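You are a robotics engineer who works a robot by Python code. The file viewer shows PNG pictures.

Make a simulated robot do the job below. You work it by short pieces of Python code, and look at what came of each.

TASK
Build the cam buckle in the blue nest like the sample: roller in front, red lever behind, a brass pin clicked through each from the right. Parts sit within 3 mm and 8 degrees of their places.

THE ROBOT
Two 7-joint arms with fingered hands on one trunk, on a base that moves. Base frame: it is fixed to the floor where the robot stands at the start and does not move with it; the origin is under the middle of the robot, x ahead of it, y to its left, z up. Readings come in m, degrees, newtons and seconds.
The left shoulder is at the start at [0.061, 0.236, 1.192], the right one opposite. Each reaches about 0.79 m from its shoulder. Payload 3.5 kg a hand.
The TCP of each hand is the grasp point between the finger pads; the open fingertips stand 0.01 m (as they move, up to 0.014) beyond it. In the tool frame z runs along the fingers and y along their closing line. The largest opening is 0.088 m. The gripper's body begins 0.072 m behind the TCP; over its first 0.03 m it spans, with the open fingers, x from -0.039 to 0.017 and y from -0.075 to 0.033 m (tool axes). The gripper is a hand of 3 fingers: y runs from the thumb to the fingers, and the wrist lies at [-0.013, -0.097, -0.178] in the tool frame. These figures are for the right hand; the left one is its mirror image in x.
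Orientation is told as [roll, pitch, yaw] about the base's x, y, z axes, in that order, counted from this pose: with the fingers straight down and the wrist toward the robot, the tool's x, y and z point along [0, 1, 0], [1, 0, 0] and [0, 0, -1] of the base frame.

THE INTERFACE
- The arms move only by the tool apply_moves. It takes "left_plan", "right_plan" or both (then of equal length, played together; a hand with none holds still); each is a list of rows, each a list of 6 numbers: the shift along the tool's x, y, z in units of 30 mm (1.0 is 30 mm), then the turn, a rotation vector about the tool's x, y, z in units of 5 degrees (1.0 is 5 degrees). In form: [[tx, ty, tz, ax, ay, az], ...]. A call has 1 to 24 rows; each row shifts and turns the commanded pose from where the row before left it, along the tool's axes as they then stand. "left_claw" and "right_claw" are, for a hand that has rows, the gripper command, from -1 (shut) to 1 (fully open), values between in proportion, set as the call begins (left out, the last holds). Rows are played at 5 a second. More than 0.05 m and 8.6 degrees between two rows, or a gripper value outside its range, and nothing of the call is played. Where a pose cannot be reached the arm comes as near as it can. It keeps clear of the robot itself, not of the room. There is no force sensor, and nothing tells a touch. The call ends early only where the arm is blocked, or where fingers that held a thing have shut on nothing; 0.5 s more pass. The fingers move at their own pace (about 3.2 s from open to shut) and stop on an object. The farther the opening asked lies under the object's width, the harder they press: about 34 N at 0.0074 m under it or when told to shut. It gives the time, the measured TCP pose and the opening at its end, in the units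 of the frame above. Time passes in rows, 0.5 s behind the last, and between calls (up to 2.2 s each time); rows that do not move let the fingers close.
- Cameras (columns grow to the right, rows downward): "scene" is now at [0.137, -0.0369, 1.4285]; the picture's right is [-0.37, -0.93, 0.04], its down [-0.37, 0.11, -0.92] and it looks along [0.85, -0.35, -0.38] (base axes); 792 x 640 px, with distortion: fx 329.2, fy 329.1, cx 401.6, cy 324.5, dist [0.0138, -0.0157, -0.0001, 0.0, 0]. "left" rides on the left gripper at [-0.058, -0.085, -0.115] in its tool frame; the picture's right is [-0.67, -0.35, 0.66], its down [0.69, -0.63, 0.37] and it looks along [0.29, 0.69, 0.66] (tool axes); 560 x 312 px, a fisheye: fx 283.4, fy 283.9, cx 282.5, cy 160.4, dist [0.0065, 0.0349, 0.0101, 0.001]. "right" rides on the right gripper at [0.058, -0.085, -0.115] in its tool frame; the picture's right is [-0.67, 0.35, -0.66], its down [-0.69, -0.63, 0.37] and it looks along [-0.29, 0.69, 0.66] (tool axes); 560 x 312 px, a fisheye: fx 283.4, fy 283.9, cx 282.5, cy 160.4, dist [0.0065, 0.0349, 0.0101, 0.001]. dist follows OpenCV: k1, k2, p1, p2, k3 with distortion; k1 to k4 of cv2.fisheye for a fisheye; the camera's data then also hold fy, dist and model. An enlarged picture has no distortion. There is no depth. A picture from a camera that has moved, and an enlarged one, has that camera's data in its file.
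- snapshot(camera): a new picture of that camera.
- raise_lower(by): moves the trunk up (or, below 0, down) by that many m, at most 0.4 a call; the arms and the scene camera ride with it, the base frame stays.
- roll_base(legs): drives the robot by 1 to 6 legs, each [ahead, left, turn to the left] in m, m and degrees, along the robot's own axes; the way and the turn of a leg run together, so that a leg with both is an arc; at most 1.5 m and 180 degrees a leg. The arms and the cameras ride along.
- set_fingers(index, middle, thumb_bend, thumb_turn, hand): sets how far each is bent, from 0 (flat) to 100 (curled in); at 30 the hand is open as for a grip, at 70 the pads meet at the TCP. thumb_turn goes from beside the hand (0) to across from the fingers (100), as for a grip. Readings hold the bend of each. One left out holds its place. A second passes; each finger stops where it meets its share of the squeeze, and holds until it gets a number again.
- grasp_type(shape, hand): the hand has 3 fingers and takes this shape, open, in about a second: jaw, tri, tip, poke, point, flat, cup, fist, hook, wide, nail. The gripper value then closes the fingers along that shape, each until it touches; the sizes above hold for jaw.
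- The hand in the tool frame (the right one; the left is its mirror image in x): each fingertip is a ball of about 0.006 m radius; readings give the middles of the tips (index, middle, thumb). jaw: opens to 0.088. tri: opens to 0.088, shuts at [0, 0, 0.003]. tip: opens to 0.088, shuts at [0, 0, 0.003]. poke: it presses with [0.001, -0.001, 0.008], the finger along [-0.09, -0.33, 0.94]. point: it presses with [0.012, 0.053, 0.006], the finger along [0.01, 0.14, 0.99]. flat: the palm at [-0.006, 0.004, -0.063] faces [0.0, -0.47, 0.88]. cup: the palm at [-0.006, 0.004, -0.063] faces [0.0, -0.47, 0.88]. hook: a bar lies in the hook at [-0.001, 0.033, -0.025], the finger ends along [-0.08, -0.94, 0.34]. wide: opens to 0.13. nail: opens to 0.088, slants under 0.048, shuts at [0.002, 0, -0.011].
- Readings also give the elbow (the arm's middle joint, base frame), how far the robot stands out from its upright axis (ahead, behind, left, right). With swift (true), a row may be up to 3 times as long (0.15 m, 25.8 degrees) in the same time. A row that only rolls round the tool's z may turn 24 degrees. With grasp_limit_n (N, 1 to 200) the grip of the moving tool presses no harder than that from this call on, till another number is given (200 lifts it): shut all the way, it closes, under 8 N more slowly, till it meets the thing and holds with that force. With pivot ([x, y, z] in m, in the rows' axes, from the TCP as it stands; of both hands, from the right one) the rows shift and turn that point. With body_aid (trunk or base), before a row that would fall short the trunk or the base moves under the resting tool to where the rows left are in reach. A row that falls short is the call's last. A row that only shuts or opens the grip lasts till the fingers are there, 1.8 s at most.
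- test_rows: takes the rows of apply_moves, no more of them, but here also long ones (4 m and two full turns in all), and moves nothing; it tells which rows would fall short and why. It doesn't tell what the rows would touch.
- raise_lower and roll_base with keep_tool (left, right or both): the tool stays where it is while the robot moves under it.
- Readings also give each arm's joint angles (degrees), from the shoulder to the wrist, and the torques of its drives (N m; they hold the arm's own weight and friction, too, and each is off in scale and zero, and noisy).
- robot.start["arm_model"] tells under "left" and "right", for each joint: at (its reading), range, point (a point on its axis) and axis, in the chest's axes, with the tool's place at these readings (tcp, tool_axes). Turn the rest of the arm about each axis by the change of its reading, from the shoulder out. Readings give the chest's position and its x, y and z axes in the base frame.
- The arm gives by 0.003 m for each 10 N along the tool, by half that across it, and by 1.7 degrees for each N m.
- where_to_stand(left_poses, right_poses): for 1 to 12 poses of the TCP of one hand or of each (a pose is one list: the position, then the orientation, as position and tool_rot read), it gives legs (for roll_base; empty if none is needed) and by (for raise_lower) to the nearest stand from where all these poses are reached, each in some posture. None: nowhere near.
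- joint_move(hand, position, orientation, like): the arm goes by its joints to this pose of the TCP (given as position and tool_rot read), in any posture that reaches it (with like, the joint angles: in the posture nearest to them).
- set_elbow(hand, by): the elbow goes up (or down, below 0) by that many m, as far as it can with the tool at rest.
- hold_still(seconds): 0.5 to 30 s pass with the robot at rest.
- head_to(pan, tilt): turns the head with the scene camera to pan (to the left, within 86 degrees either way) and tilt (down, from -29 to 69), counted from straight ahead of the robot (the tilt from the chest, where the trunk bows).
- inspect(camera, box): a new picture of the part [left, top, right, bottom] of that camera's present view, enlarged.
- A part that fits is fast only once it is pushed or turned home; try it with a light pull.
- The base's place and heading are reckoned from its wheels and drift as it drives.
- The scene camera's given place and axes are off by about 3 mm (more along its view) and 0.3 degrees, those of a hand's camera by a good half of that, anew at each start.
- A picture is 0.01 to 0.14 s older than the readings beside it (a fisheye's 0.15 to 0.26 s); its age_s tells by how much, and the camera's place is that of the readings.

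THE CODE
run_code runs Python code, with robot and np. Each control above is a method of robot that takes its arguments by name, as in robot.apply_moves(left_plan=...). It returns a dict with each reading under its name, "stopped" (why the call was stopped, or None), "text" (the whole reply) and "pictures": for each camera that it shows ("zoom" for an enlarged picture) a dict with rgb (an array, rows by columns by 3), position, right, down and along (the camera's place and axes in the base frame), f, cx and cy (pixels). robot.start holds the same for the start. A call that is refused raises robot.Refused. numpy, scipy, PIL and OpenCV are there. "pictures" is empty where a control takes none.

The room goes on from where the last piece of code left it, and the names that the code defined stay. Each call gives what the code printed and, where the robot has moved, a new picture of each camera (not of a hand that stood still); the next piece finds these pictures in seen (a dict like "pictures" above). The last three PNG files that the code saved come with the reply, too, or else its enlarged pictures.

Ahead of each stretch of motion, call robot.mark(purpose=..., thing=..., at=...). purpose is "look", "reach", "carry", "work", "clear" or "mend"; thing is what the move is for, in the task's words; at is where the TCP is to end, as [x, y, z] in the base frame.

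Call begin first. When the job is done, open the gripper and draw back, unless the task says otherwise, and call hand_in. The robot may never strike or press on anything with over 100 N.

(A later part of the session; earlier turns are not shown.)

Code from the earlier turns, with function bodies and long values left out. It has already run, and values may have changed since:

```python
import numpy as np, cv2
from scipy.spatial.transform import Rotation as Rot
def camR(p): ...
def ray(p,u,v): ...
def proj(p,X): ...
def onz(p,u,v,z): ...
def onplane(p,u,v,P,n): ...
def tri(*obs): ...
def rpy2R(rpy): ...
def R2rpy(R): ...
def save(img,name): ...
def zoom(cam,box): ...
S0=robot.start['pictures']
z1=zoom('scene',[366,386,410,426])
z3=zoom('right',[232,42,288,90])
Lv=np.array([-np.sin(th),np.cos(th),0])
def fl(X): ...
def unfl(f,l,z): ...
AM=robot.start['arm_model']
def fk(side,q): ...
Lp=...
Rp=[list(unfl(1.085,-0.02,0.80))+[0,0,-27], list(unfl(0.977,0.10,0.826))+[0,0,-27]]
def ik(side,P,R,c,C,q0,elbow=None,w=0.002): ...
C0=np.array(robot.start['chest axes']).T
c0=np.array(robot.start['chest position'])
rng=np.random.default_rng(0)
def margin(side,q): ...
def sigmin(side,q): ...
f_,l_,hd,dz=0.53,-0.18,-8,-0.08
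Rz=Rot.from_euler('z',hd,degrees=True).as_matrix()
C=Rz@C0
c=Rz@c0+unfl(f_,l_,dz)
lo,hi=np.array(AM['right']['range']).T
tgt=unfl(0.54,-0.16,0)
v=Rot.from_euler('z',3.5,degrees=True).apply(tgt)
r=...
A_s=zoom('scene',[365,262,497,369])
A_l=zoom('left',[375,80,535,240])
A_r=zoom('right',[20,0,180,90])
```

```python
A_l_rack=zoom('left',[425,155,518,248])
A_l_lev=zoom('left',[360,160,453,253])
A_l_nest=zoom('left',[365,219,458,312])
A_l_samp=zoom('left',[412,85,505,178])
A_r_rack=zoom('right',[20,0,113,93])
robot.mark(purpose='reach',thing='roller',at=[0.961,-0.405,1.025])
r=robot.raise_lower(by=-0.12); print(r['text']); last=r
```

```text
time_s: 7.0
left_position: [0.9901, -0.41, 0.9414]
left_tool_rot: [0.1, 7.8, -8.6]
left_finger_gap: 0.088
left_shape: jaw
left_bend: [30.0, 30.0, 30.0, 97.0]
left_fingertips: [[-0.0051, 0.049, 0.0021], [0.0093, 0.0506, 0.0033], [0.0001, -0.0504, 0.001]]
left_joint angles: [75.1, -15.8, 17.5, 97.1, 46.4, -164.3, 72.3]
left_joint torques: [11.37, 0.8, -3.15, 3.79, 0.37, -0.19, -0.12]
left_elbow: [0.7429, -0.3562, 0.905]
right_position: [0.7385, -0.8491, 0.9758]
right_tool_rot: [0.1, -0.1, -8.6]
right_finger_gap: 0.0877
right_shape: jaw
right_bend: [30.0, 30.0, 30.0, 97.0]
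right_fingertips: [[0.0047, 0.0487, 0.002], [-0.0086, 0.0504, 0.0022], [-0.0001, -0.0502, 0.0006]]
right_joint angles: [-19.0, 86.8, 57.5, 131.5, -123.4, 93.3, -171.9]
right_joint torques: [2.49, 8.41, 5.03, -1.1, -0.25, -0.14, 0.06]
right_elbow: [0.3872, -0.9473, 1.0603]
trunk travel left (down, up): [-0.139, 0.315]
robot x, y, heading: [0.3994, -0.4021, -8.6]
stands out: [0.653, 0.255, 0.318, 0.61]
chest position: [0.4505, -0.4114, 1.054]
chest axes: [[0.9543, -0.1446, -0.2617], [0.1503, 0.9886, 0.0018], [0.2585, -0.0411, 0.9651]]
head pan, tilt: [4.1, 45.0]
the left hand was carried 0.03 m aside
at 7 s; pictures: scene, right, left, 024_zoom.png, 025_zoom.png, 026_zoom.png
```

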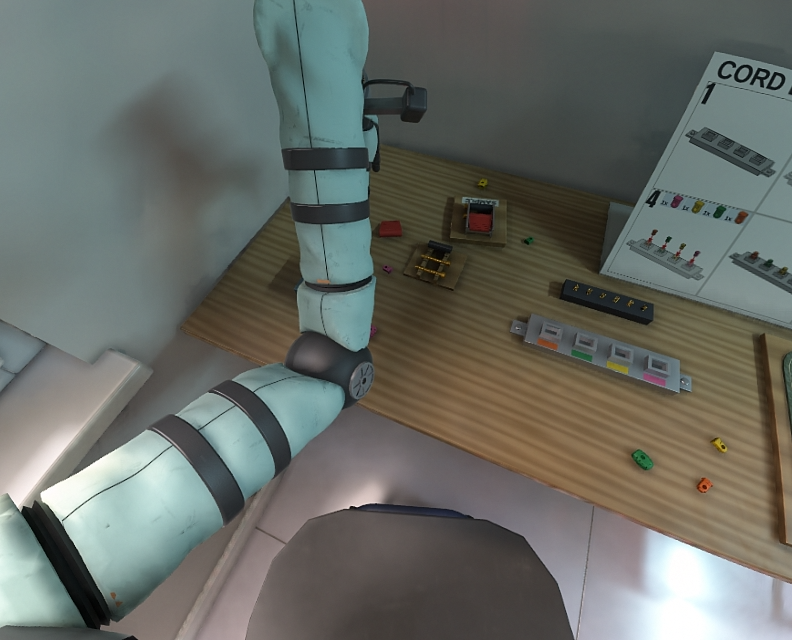

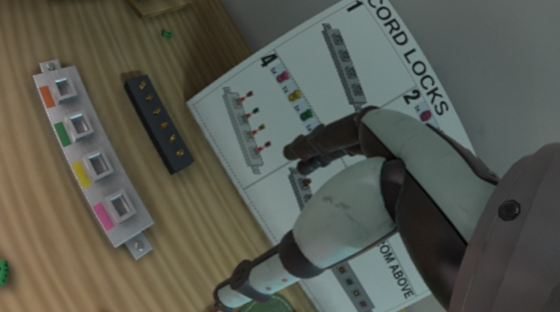

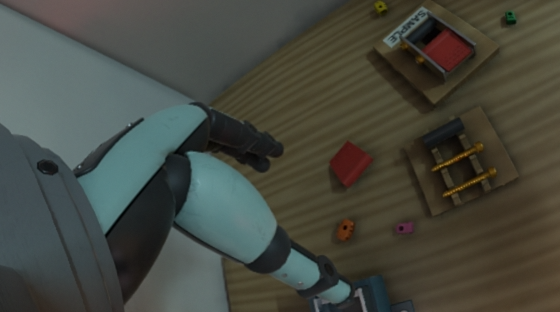

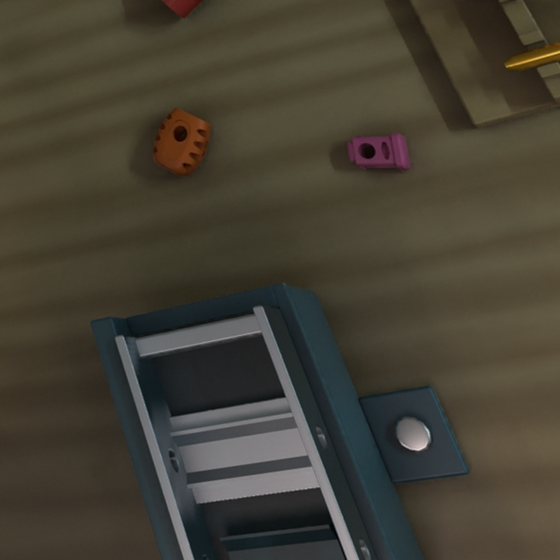

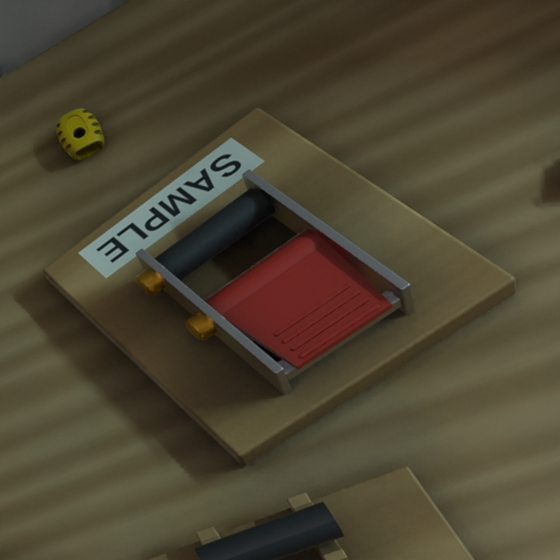

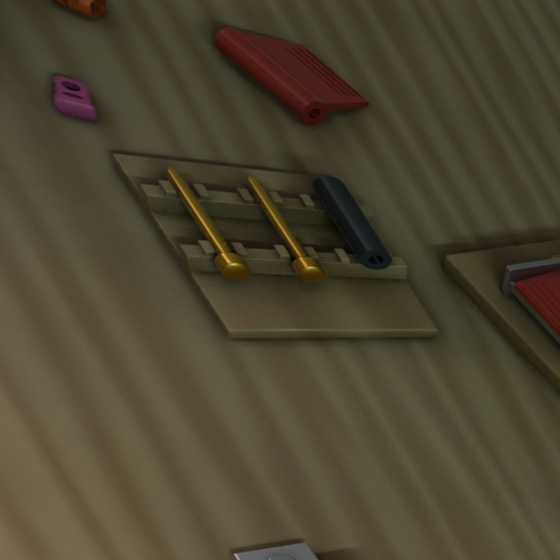

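```python
B_full=dict(seen)
B_s=zoom('scene',[375,190,507,297])
B_l_samp=zoom('left',[388,0,481,93])
B_l_rack=zoom('left',[412,112,505,205])
B_l_lev=zoom('left',[310,130,403,223])
save(B_s['rgb'],'a.png'); save(np.hstack([A_l_rack['rgb'],B_l_rack['rgb']]),'b.png'); save(np.hstack([A_l_lev['rgb'],B_l_lev['rgb']]),'c.png')
C=np.array(last['chest axes']).T; c=np.array(last['chest position'])
for P in Lp:
    q,e,pts=ik('left',P[:3],rpy2R(P[3:]),c,C,last['left_joint angles'],w=0.02)
    print(q.round(0),round(e,2),'elbow',fl(pts[3]),'sh',fl(pts[1]))
```

```text
[  57.   -5.  -13.   88.   36. -111.   49.] 0.02 elbow [0.7773 0.0715 0.8348] sh [0.5643 0.0827 1.0493]
[  38.   -8.   10.  129.   61. -150.   44.] 0.02 elbow [0.6957 0.0656 0.7769] sh [0.5584 0.0823 1.0459]
[  60.    2.   -8.   80.   28. -106.   60.] 0.01 elbow [0.7864 0.1098 0.8456] sh [0.5649 0.0827 1.0499]
at 7 s; pictures: a.png, b.png, c.png
```

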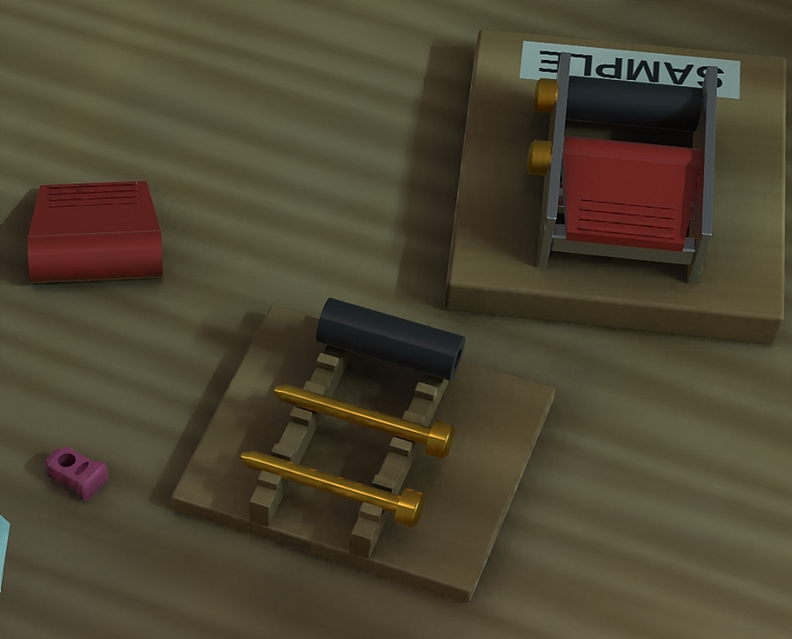

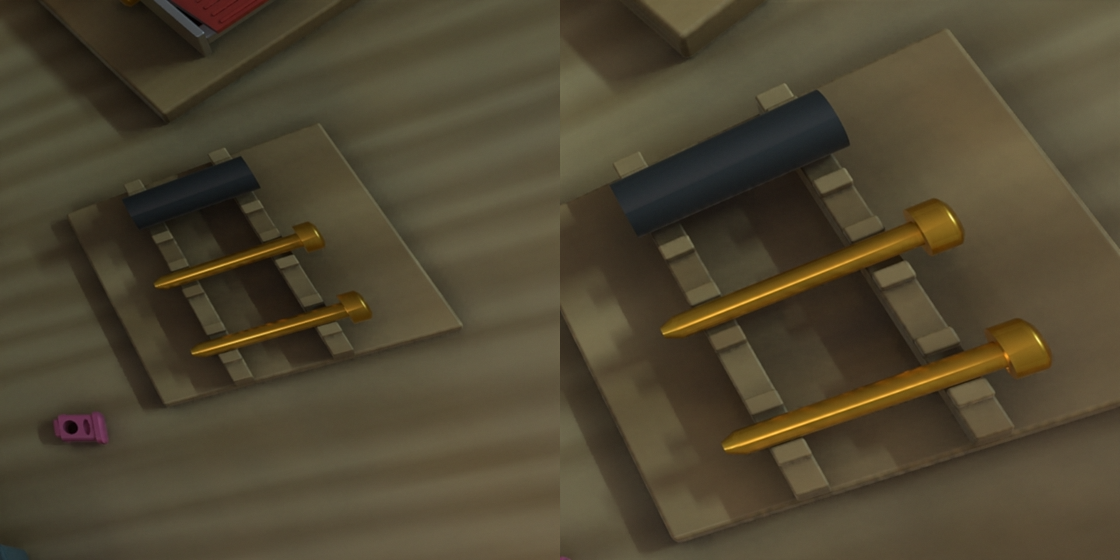

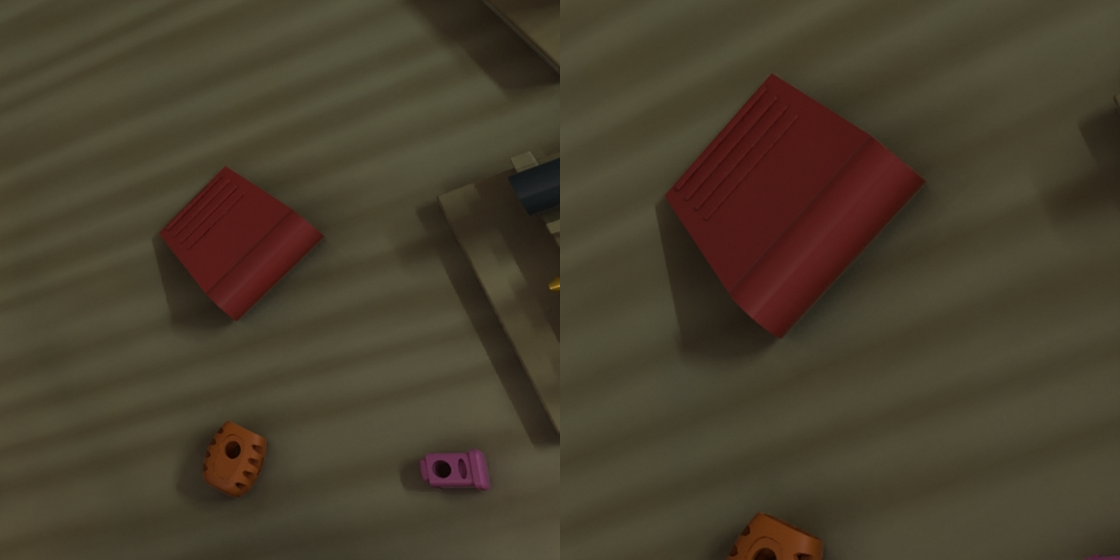

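```python
obs={
'p1tip':[(A_s,313.5,396.5),(B_s,275,390.5),(A_l_rack,155,285.5),(B_l_rack,102,332.5)],
'p2tip':[(A_s,289,447.5),(B_s,242,456),(A_l_rack,191.5,352.5),(B_l_rack,164,447.5)],
'rackFRtop':[(A_s,462,553),(B_s,470,595),(A_l_rack,461,324),(A_r_rack,229,331)],
'rackFLtop':[(A_s,236,479),(B_s,172,497),(A_l_rack,168,403),(B_l_rack,115,541),(A_r_rack,113,151)],
'rackBRtop':[(A_s,526,395),(B_s,554,386),(A_l_rack,320,124),(B_l_rack,387,30),(A_r_rack,437,330)],
'levTR':[(A_s,215,228),(B_s,147,181.5),(A_l_lev,226,167),(B_l_lev,212,74),(A_r_rack,368,102)],
'levTL':[(A_s,134,230),(B_s,39,185),(A_l_lev,160,234),(B_l_lev,105,195)],
'pinkhole':[(A_s,154,447),(B_s,66,460),(A_l_lev,443,469),(A_r_rack,71,86)],
}
for k,o in obs.items():
    X,e=tri(*o); print(k,fl(X),np.round(np.array(e)*1000,1))
    ol=[x for x in o if any(x[0] is y for y in (A_l_rack,B_l_rack,A_l_lev,B_l_lev))]
    if len(ol)>1: X,e=tri(*ol); print('    left only',fl(X),np.round(np.array(e)*1000,1))
def mount(side):
    sx=1 if side=='right' else -1
    p=np.array([0.058*sx,-0.085,-0.115])
    return p
for r_,full in [(robot.start,S0),(last,B_full)]:
    for side in ['left','right']:
        R=rpy2R(r_[side+'_tool_rot']); P=np.array(r_[side+'_position'])
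        print(side,R.T@(full[side]['position']-P),(R.T@camR(full[side])).T.ravel())
print(robot.snapshot(camera='left')['text'])
```

```text
p1tip [1.1045 0.0168 0.7938] [1.4 1.  1.3 1.6]
    left only [1.1039 0.0162 0.7969] [1.4 1.4]
p2tip [1.0777 0.0169 0.7942] [1.3 1.  1.7 1.7]
    left only [1.055  0.0122 0.9057] [0.4 0.4]
rackFRtop [ 1.0642 -0.0559  0.7835] [1.7 1.1 2.3 1.8]
rackFLtop [1.0639 0.0331 0.786 ] [2.7 0.3 2.5 0.8 1.9]
    left only [1.0532 0.0267 0.8579] [0.5 0.5]
rackBRtop [ 1.1425 -0.0571  0.7866] [2.1 0.7 1.9 1.3 0.6]
    left only [ 1.1403 -0.0559  0.7946] [1.2 1.2]
levTR [1.1825 0.0904 0.7828] [1.8 0.4 1.5 1.3 1.2]
    left only [1.1879 0.0921 0.7745] [0.3 0.3]
levTL [1.171  0.1229 0.7793] [1.3 1.5 0.6 0.7]
    left only [1.1722 0.1229 0.7774] [0. 0.]
pinkhole [1.0655 0.0676 0.7853] [1.7 0.1 2.  1.2]
left [-0.0571 -0.0838 -0.117 ] [-0.6697 -0.3474  0.6563  0.6854 -0.6292  0.3664  0.2857  0.6952  0.6596]
right [ 0.0582 -0.0851 -0.1151] [-0.6686  0.3474 -0.6575 -0.6861 -0.6291  0.3653 -0.2867  0.6953  0.659 ]
left [-0.0576 -0.0839 -0.1165] [-0.6708 -0.3482  0.6548  0.6845 -0.6306  0.3658  0.2855  0.6936  0.6614]
right [ 0.0585 -0.0857 -0.1154] [-0.6701  0.3483 -0.6555 -0.685  -0.6301  0.3656 -0.2857  0.694   0.6609]
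taken
at 7 s; pictures: none, as the robot has not moved
```

```python
def crop(p,box,sc=4,grid=20,gamma=0.7):
    l,t,r_,b=box
    im=(255*(p['rgb'][t:b,l:r_]/255.)**gamma).astype(np.uint8)
    im=cv2.resize(im,None,fx=sc,fy=sc,interpolation=cv2.INTER_CUBIC)
    if grid:
        for x in range((l+grid-1)//grid*grid,r_,grid):
            X=int((x-l+.5)*sc); cv2.line(im,(X,0),(X,8),(255,255,0),1); cv2.putText(im,str(x),(X-12,20),0,0.38,(255,255,0),1)
            for y in range((t+grid-1)//grid*grid,b,grid):
                Y=int((y-t+.5)*sc); cv2.circle(im,(X,Y),1,(255,255,0),-1)
        for y in range((t+grid-1)//grid*grid,b,grid):
            Y=int((y-t+.5)*sc); cv2.line(im,(0,Y),(8,Y),(255,255,0),1); cv2.putText(im,str(y),(10,Y+4),0,0.38,(255,255,0),1)
    return im
save(crop(A_l_nest,(80,270,480,560),2.5),'a.png')
save(crop(z3,(180,120,470,350),3.5),'b.png')
save(crop(z1,(180,100,550,450),2.5),'c.png')
```

```text
at 7 s; pictures: a.png, b.png, c.png
```

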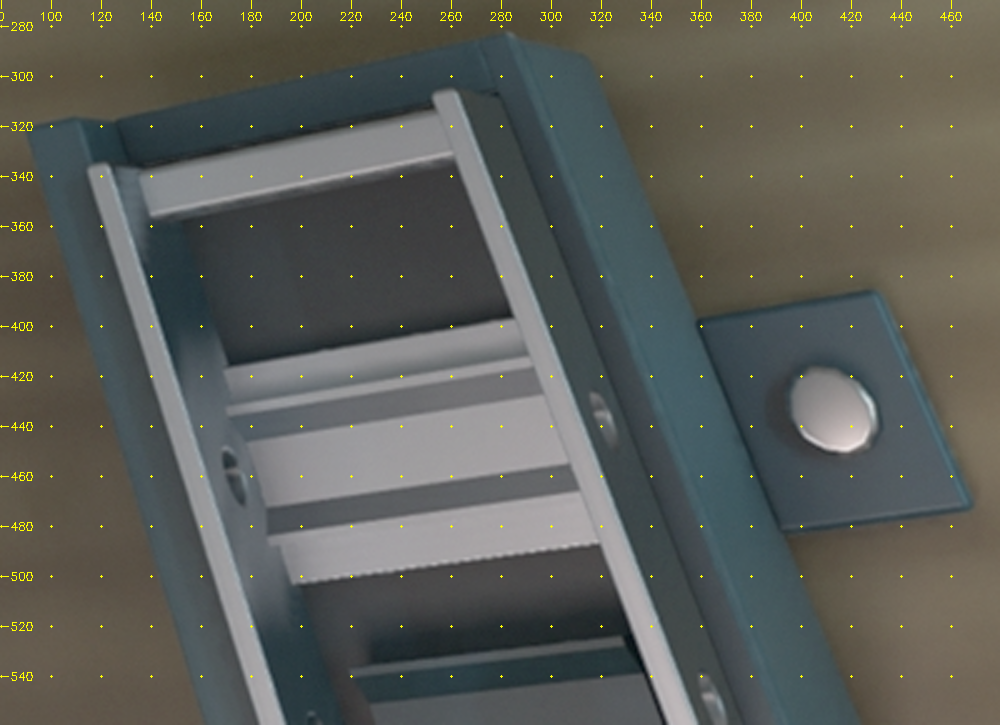

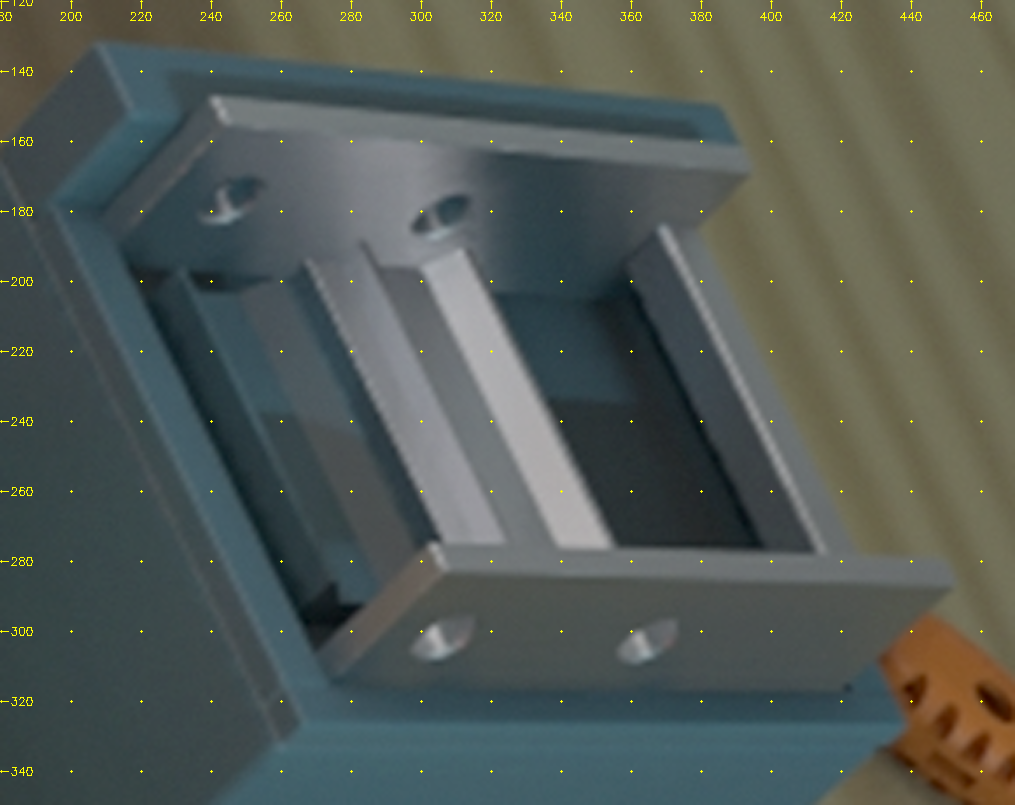

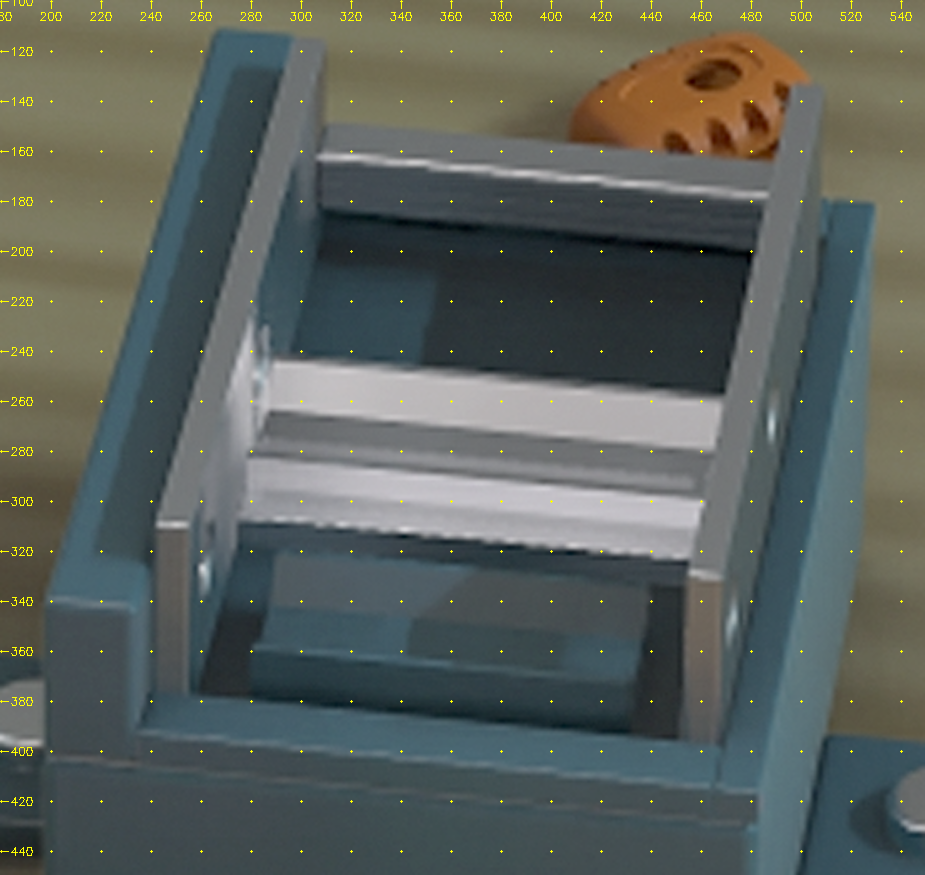

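```python
ztop=0.8345
print('z3 top corners')
for n,uv in dict(FLo=(240,147),FLi=(244.5,155),BLi=(394,169),FRi=(302,275),FRo=(307,282.5),BRo=(452,288)).items(): print(n,fl(onz(z3,*uv,ztop)))
Pl=onz(z3,244.5,155,ztop); Pr=onz(z3,307,282.5,ztop)
for n,uv in dict(holeF=(246,177),holeB=(306,181),anvF=(267,194),lugF=(283,189),floorB=(299,196),lugB=(312,191),barTop=(369,184),barBot=(359,196),wallbot=(335,205)).items(): print(n,(fl(onplane(z3,*uv,Pl,Lv))-fl(Pl))*1000)
for n,uv in dict(crF=(230,197),crFloor=(247,203),crB=(257,199),crBot=(221,208)).items(): print(n,(fl(onplane(z3,*uv,Pl-0.005*Lv,Lv))-fl(Pl))*1000)
for n,uv in dict(holeF=(306,302),holeB=(364.5,303),rim=(277,314),BRo=(452,288)).items(): print('R',n,(fl(onplane(z3,*uv,Pr,Lv))-fl(Pr))*1000)
print('A_l_nest')
for n,uv in dict(BLo=(115,336),BLi=(123,335),BRi=(252.5,307),BRo=(262.5,305),Ro2=(357,559),Ri2=(346,559),Li2=(192,559)).items(): print(n,fl(onz(A_l_nest,*uv,0.832)))
# roller and lever
def mid(*p): return tuple(np.mean(p,0))
for n,o in dict(rolL=[(B_s,*mid((329,298),(318,338))),(B_l_rack,*mid((52,186),(77,235))),(A_l_rack,*mid((123,197),(137,228)))],
  rolR=[(B_s,458,358),(B_l_rack,*mid((260,90),(289,144))),(A_l_rack,*mid((242,157),(260,187))),(A_r_rack,376,259)],
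  levR=[(B_s,161,254),(B_l_lev,*mid((364,180),(313,137))),(A_r_rack,314,113)],
  p1head=[(B_s,451,443),(B_l_rack,*mid((378,198),(403,241)))]).items():
    X,e=tri(*o); print(n,fl(X),np.round(np.array(e)*1000,1))
save(crop(A_r_rack,(200,10,400,140),5),'a.png')
save(crop(B_l_samp,(60,20,560,500),2),'b.png')
```

```text
z3 top corners
FLo [0.9442 0.1582 0.8345]
FLi [0.9444 0.1554 0.8345]
BLi [1.0166 0.1546 0.8345]
FRi [0.9434 0.1128 0.8345]
FRo [0.944  0.1102 0.8345]
BRo [1.0156 0.1089 0.8345]
holeF [  9.2777   0.     -10.1179]
holeB [ 37.5907   0.     -10.0311]
anvF [ 25.5509  -0.     -17.6387]
lugF [ 30.6176   0.     -14.6915]
floorB [ 41.0417   0.     -17.6546]
lugB [ 44.8358   0.     -14.7536]
barTop [68.7464  0.     -9.3302]
barBot [ 69.7123   0.     -15.7578]
wallbot [ 62.3473  -0.     -21.1346]
crF [  1.944   -5.     -13.7636]
crFloor [ 11.7678  -5.     -16.1898]
crB [ 14.5029  -5.     -13.964 ]
crBot [  2.4902  -5.     -19.3165]
R holeF [  8.7252  -0.     -10.1391]
R holeB [ 37.5213   0.     -10.5255]
R rim [  0.9322   0.     -16.5671]
R BRo [74.4466 -0.     -1.8037]
A_l_nest
BLo [1.025  0.1549 0.832 ]
BLi [1.0248 0.1522 0.832 ]
BRi [1.0245 0.1097 0.832 ]
BRo [1.0245 0.1066 0.832 ]
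Ro2 [0.959  0.1078 0.832 ]
Ri2 [0.9593 0.1106 0.832 ]
Li2 [0.9635 0.1533 0.832 ]
rolL [1.1314 0.0115 0.8009] [0.7 1.8 1.5]
rolR [ 1.129  -0.0299  0.8034] [0.6 1.4 2.  0.8]
levR [1.1498 0.0712 0.7886] [0.7 0.9 0.3]
p1head [ 1.1017 -0.0375  0.7984] [0.3 0.3]
at 7 s; pictures: a.png, b.png
```

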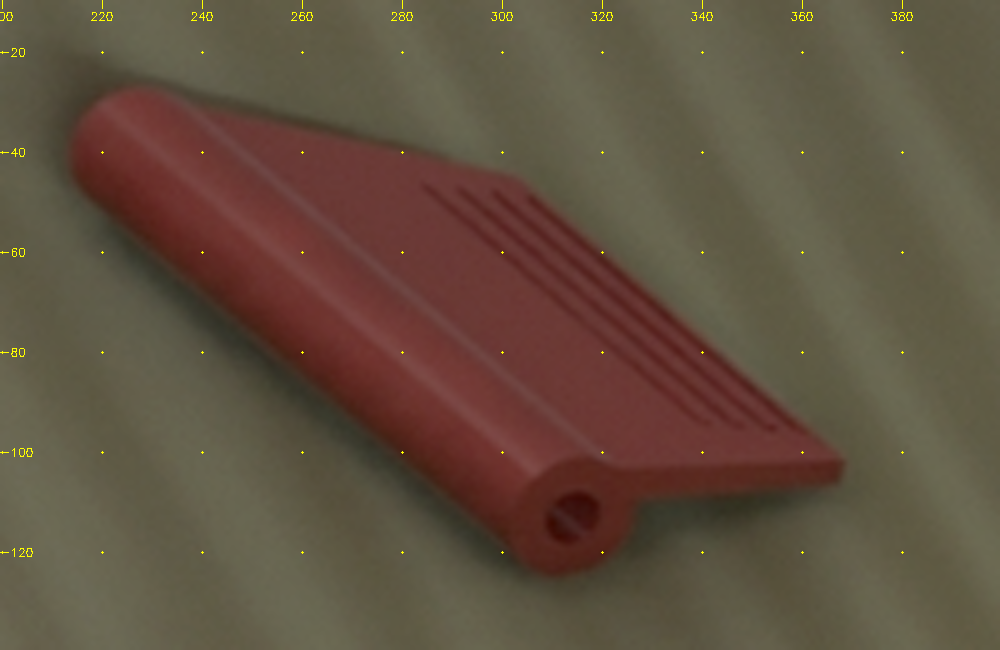

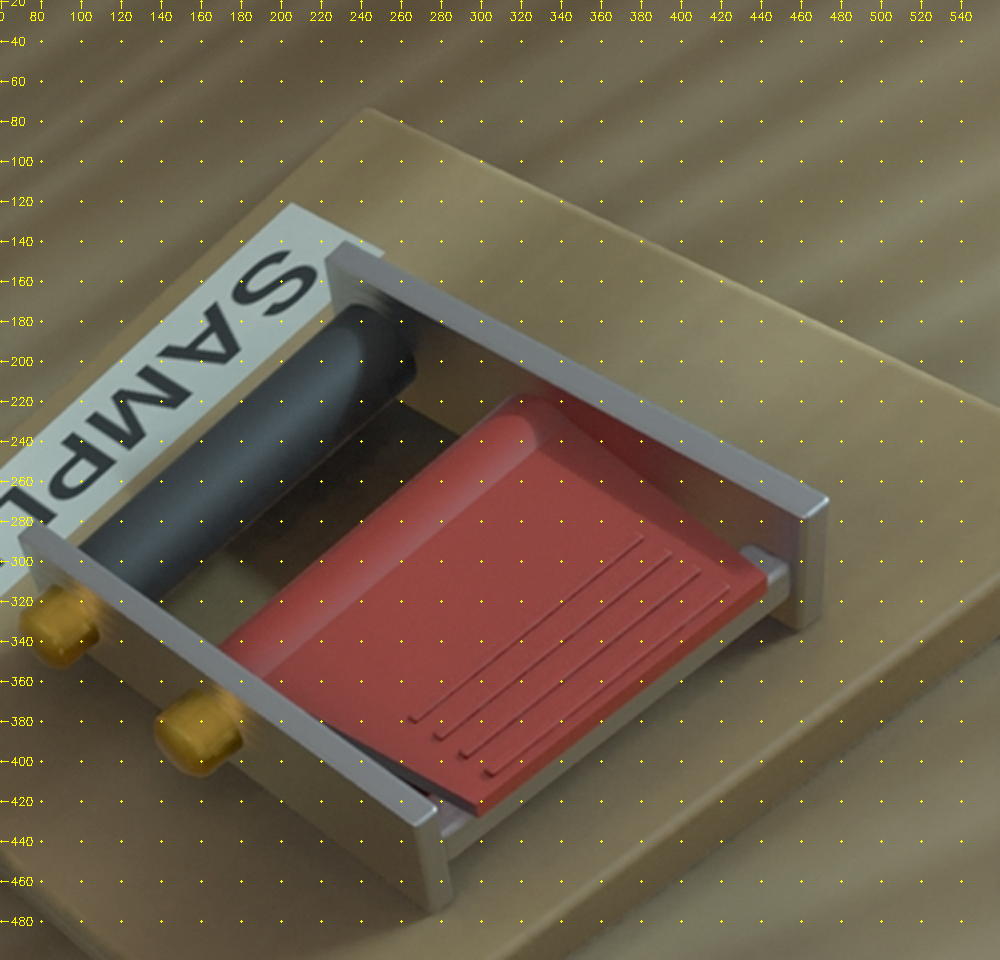

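```python
LOG=[]
def logr(r,pics=None):
    pics=pics or r['pictures']
    for side in ['left','right']:
        if side in pics:
            LOG.append((side,np.array(r[side+'_position']),rpy2R(r[side+'_tool_rot']),np.array(pics[side]['position']),camR(pics[side])))
logr(robot.start); logr(last,B_full)
def mount(side):
    L=[x for x in LOG if x[0]==side]
    t=np.mean([R.T@(pc-P) for _,P,R,pc,Rc in L],0); Rm=Rot.from_matrix([R.T@Rc for _,P,R,pc,Rc in L]).mean().as_matrix()
    return t,Rm
def pose_from(side,p):
    t,Rm=mount(side); R=camR(p)@Rm.T; return np.array(p['position'])-R@t,R
def pose(side):
    return pose_from(side,robot.snapshot(camera=side)['pictures'][side])
def Rt(yaw=0,pitch=0,roll=0):
    # yaw relative to the table, pitch about the yawed left axis, roll about the yawed forward axis
    return rpy2R([roll,pitch,-27+yaw])
def rows_from(poses):
    out=[]
    for (Pa,Ra),(Pb,Rb) in zip(poses[:-1],poses[1:]):
        out.append([float(x) for x in np.r_[Ra.T@(Pb-Pa)/0.03,np.degrees(Rot.from_matrix(Ra.T@Rb).as_rotvec())/5]])
    return out
def path(P0,Ra,P1,Rb,n,via=(),ease=True,rspan=(0,1)):
    ctrl=[np.array(P0)]+[np.array(v) for v in via]+[np.array(P1)]
    rv=Rot.from_matrix(Ra.T@Rb).as_rotvec(); out=[]
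    for i in range(n+1):
        s_=i/n
        if ease: s_=0.5-0.5*np.cos(np.pi*s_)
        c_=ctrl
        while len(c_)>1: c_=[a*(1-s_)+b*s_ for a,b in zip(c_[:-1],c_[1:])]
        sr=np.clip((s_-rspan[0])/(rspan[1]-rspan[0]),0,1)
        out.append((c_[0],Ra@Rot.from_rotvec(rv*sr).as_matrix()))
    return out
def claw(gap): return float(np.clip(gap/0.044-1,-1,1))
def report(r,side):
    P,R=pose(side); e=R2rpy(R); e[2]+=27
    print('t',r['time_s'],'stopped',r['stopped'],'| pose',fl(P),e.round(2),'| read',fl(r[side+'_position']),r[side+'_tool_rot'])
    print('  gap',r[side+'_finger_gap'],'bend',r[side+'_bend'],'tips',r[side+'_fingertips'])
    print('  q',r[side+'_joint angles'],'tau',r[side+'_joint torques'],'elbow',fl(r[side+'_elbow']),'chest',r['chest position'])
    extra=[l for l in r['text'].split('\n') if ':' not in l]
    if extra: print('  ',extra)
def play(side,rows,gap=None,**kw):
    global last
    a={side+'_plan':rows}
    if gap is not None: a[side+'_claw']=claw(gap)
    last=robot.apply_moves(**a,**kw); logr(last); report(last,side); return last
def go(side,P1,R1=None,n=8,via=(),gap=None,rspan=(0,1),**kw):
    P,R=pose(side)
    return play(side,rows_from(path(P,R,P1,R if R1 is None else R1,n,via,rspan=rspan)),gap,**kw)
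def mark(p,t,at): robot.mark(purpose=p,thing=t,at=[float(x) for x in at])
P,R=pose('left'); print(fl(P),R2rpy(R))
T=unfl(1.130,-0.009,0.842)
rows=rows_from(path(P,R,T,Rt(),14,via=[T+[0,0,0.06]]))
t_=robot.test_rows(left_plan=rows); print(t_['text'])
```

```text
[1.0682 0.0838 0.9411] [ 0.0693  7.8601 -8.5756]
every row is in reach
left fingertips at the last pose, as now bent (base frame): [[1.044, -0.546, 0.84], [1.051, -0.534, 0.839], [0.958, -0.497, 0.841]]
at 7 s; pictures: scene
```

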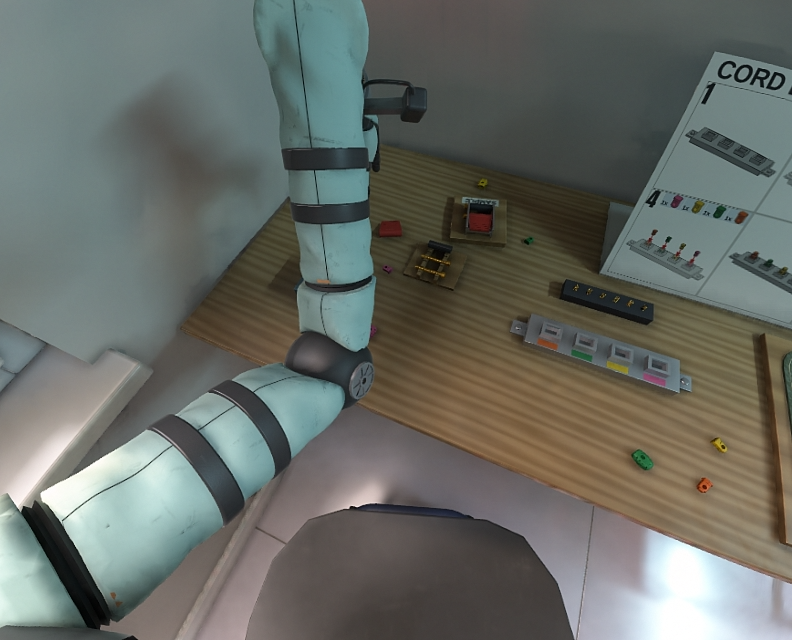

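```python
mark('reach','roller',T)
play('left',rows,gap=0.021)
C_l=zoom('left',[265,185,358,278])
C_s=zoom('scene',[375,190,507,297])
```

```text
t 10.9 stopped None | pose [ 1.1285 -0.0103  0.8414] [0.06 0.57 0.24] | read [ 1.1294 -0.0082  0.8416] [0.2, 0.3, -26.9]
  gap 0.021 bend [61.0, 61.0, 61.0, 100.0] tips [[-0.0047, 0.016, 0.0033], [0.0084, 0.016, 0.0032], [-0.0003, -0.017, 0.0024]]
  q [70.5, 12.6, -30.7, 85.7, 58.0, -109.9, 68.5] tau [13.17, 0.63, 3.02, 4.15, 0.17, -0.23, -0.03] elbow [0.8164 0.1515 0.895 ] chest [0.4507, -0.4117, 1.0539]
at 11 s; pictures: scene, left, 039_zoom.png, 040_zoom.png
```

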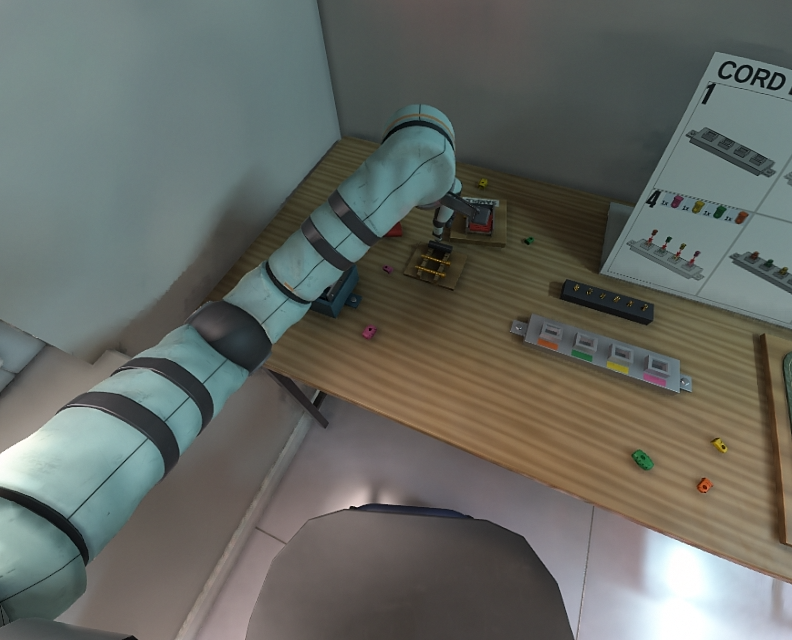

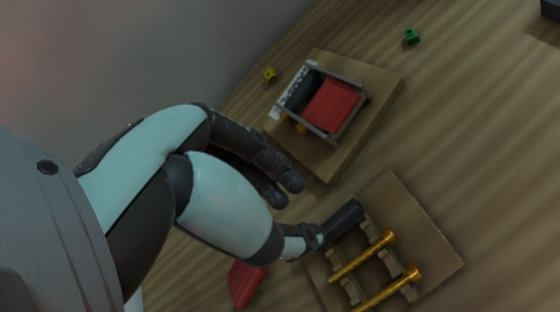

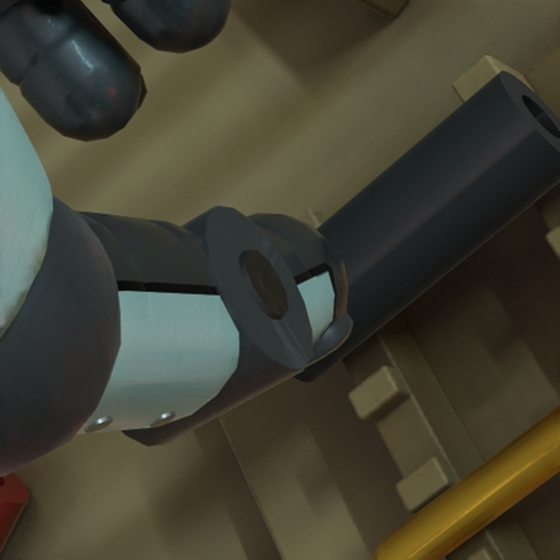

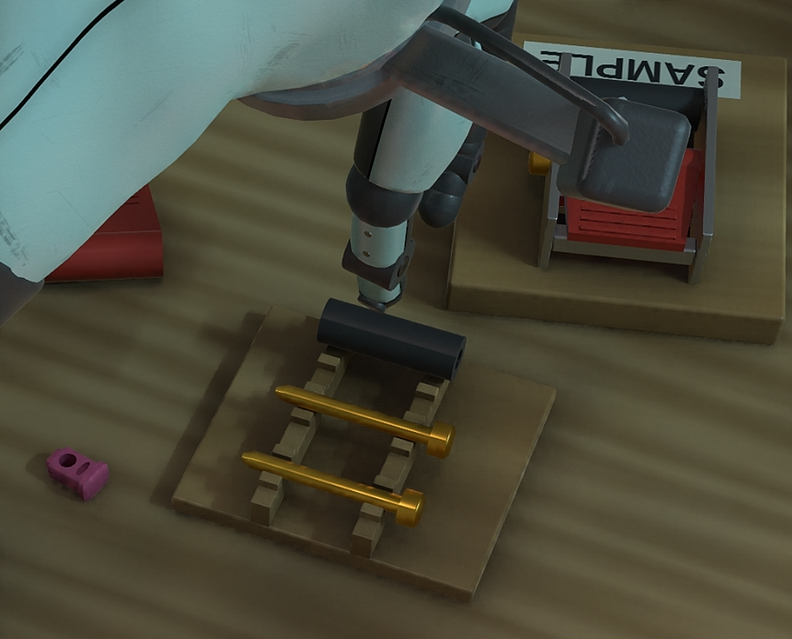

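```python
C_state=last
C_l_rack=zoom('left',[318,190,428,300])
C_l_samp=zoom('left',[262,48,382,168])
C_l_f=zoom('left',[250,160,343,253])
def draw_circ(im,p,X,rad,col=(0,255,0),sc=1,off=(0,0)):
    d=X-p['position']; D=np.linalg.norm(d); d=d/D
    a=np.cross(d,[0,0,1.]); a/=np.linalg.norm(a); b=np.cross(d,a)
    rr=rad*D/np.sqrt(D*D-rad*rad)
    t=np.linspace(0,2*np.pi,60); pts=X+rr*(np.outer(np.cos(t),a)+np.outer(np.sin(t),b))
    draw_poly(im,p,pts,col,sc,off)
def draw_poly(im,p,pts,col=(0,255,0),sc=1,off=(0,0)):
    uv=(proj(p,pts)-off+0.5)*sc-0.5
    cv2.polylines(im,[np.round(uv*16).astype(np.int32)],False,col,1,cv2.LINE_AA,4)
P,R=pose('left')
im=crop(C_l_f,(0,0,560,560),2,40)
for t in last['left_fingertips']: draw_circ(im,C_l_f,P+R@np.array(t),0.006,sc=2)
save(im,'a.png'); save(crop(C_l_rack,(0,0,560,560),2,40),'b.png'); save(crop(C_l_samp,(0,0,560,560),2,40),'c.png')
for x in LOG:
    print(x[0],(x[2].T@(x[3]-x[1]))*1000,np.degrees(Rot.from_matrix(x[2].T@x[4]@mount(x[0])[1].T).as_rotvec()))
```

```text
left [ -57.096   -83.8041 -116.9537] [-0.0602  0.034   0.0241]
right [  58.2023  -85.1015 -115.1492] [-0.0515 -0.0586 -0.0147]
left [ -57.6123  -83.8838 -116.4933] [ 0.0602 -0.034  -0.0241]
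right [  58.5143  -85.6839 -115.4478] [0.0515 0.0586 0.0147]
at 11 s; pictures: a.png, b.png, c.png
```

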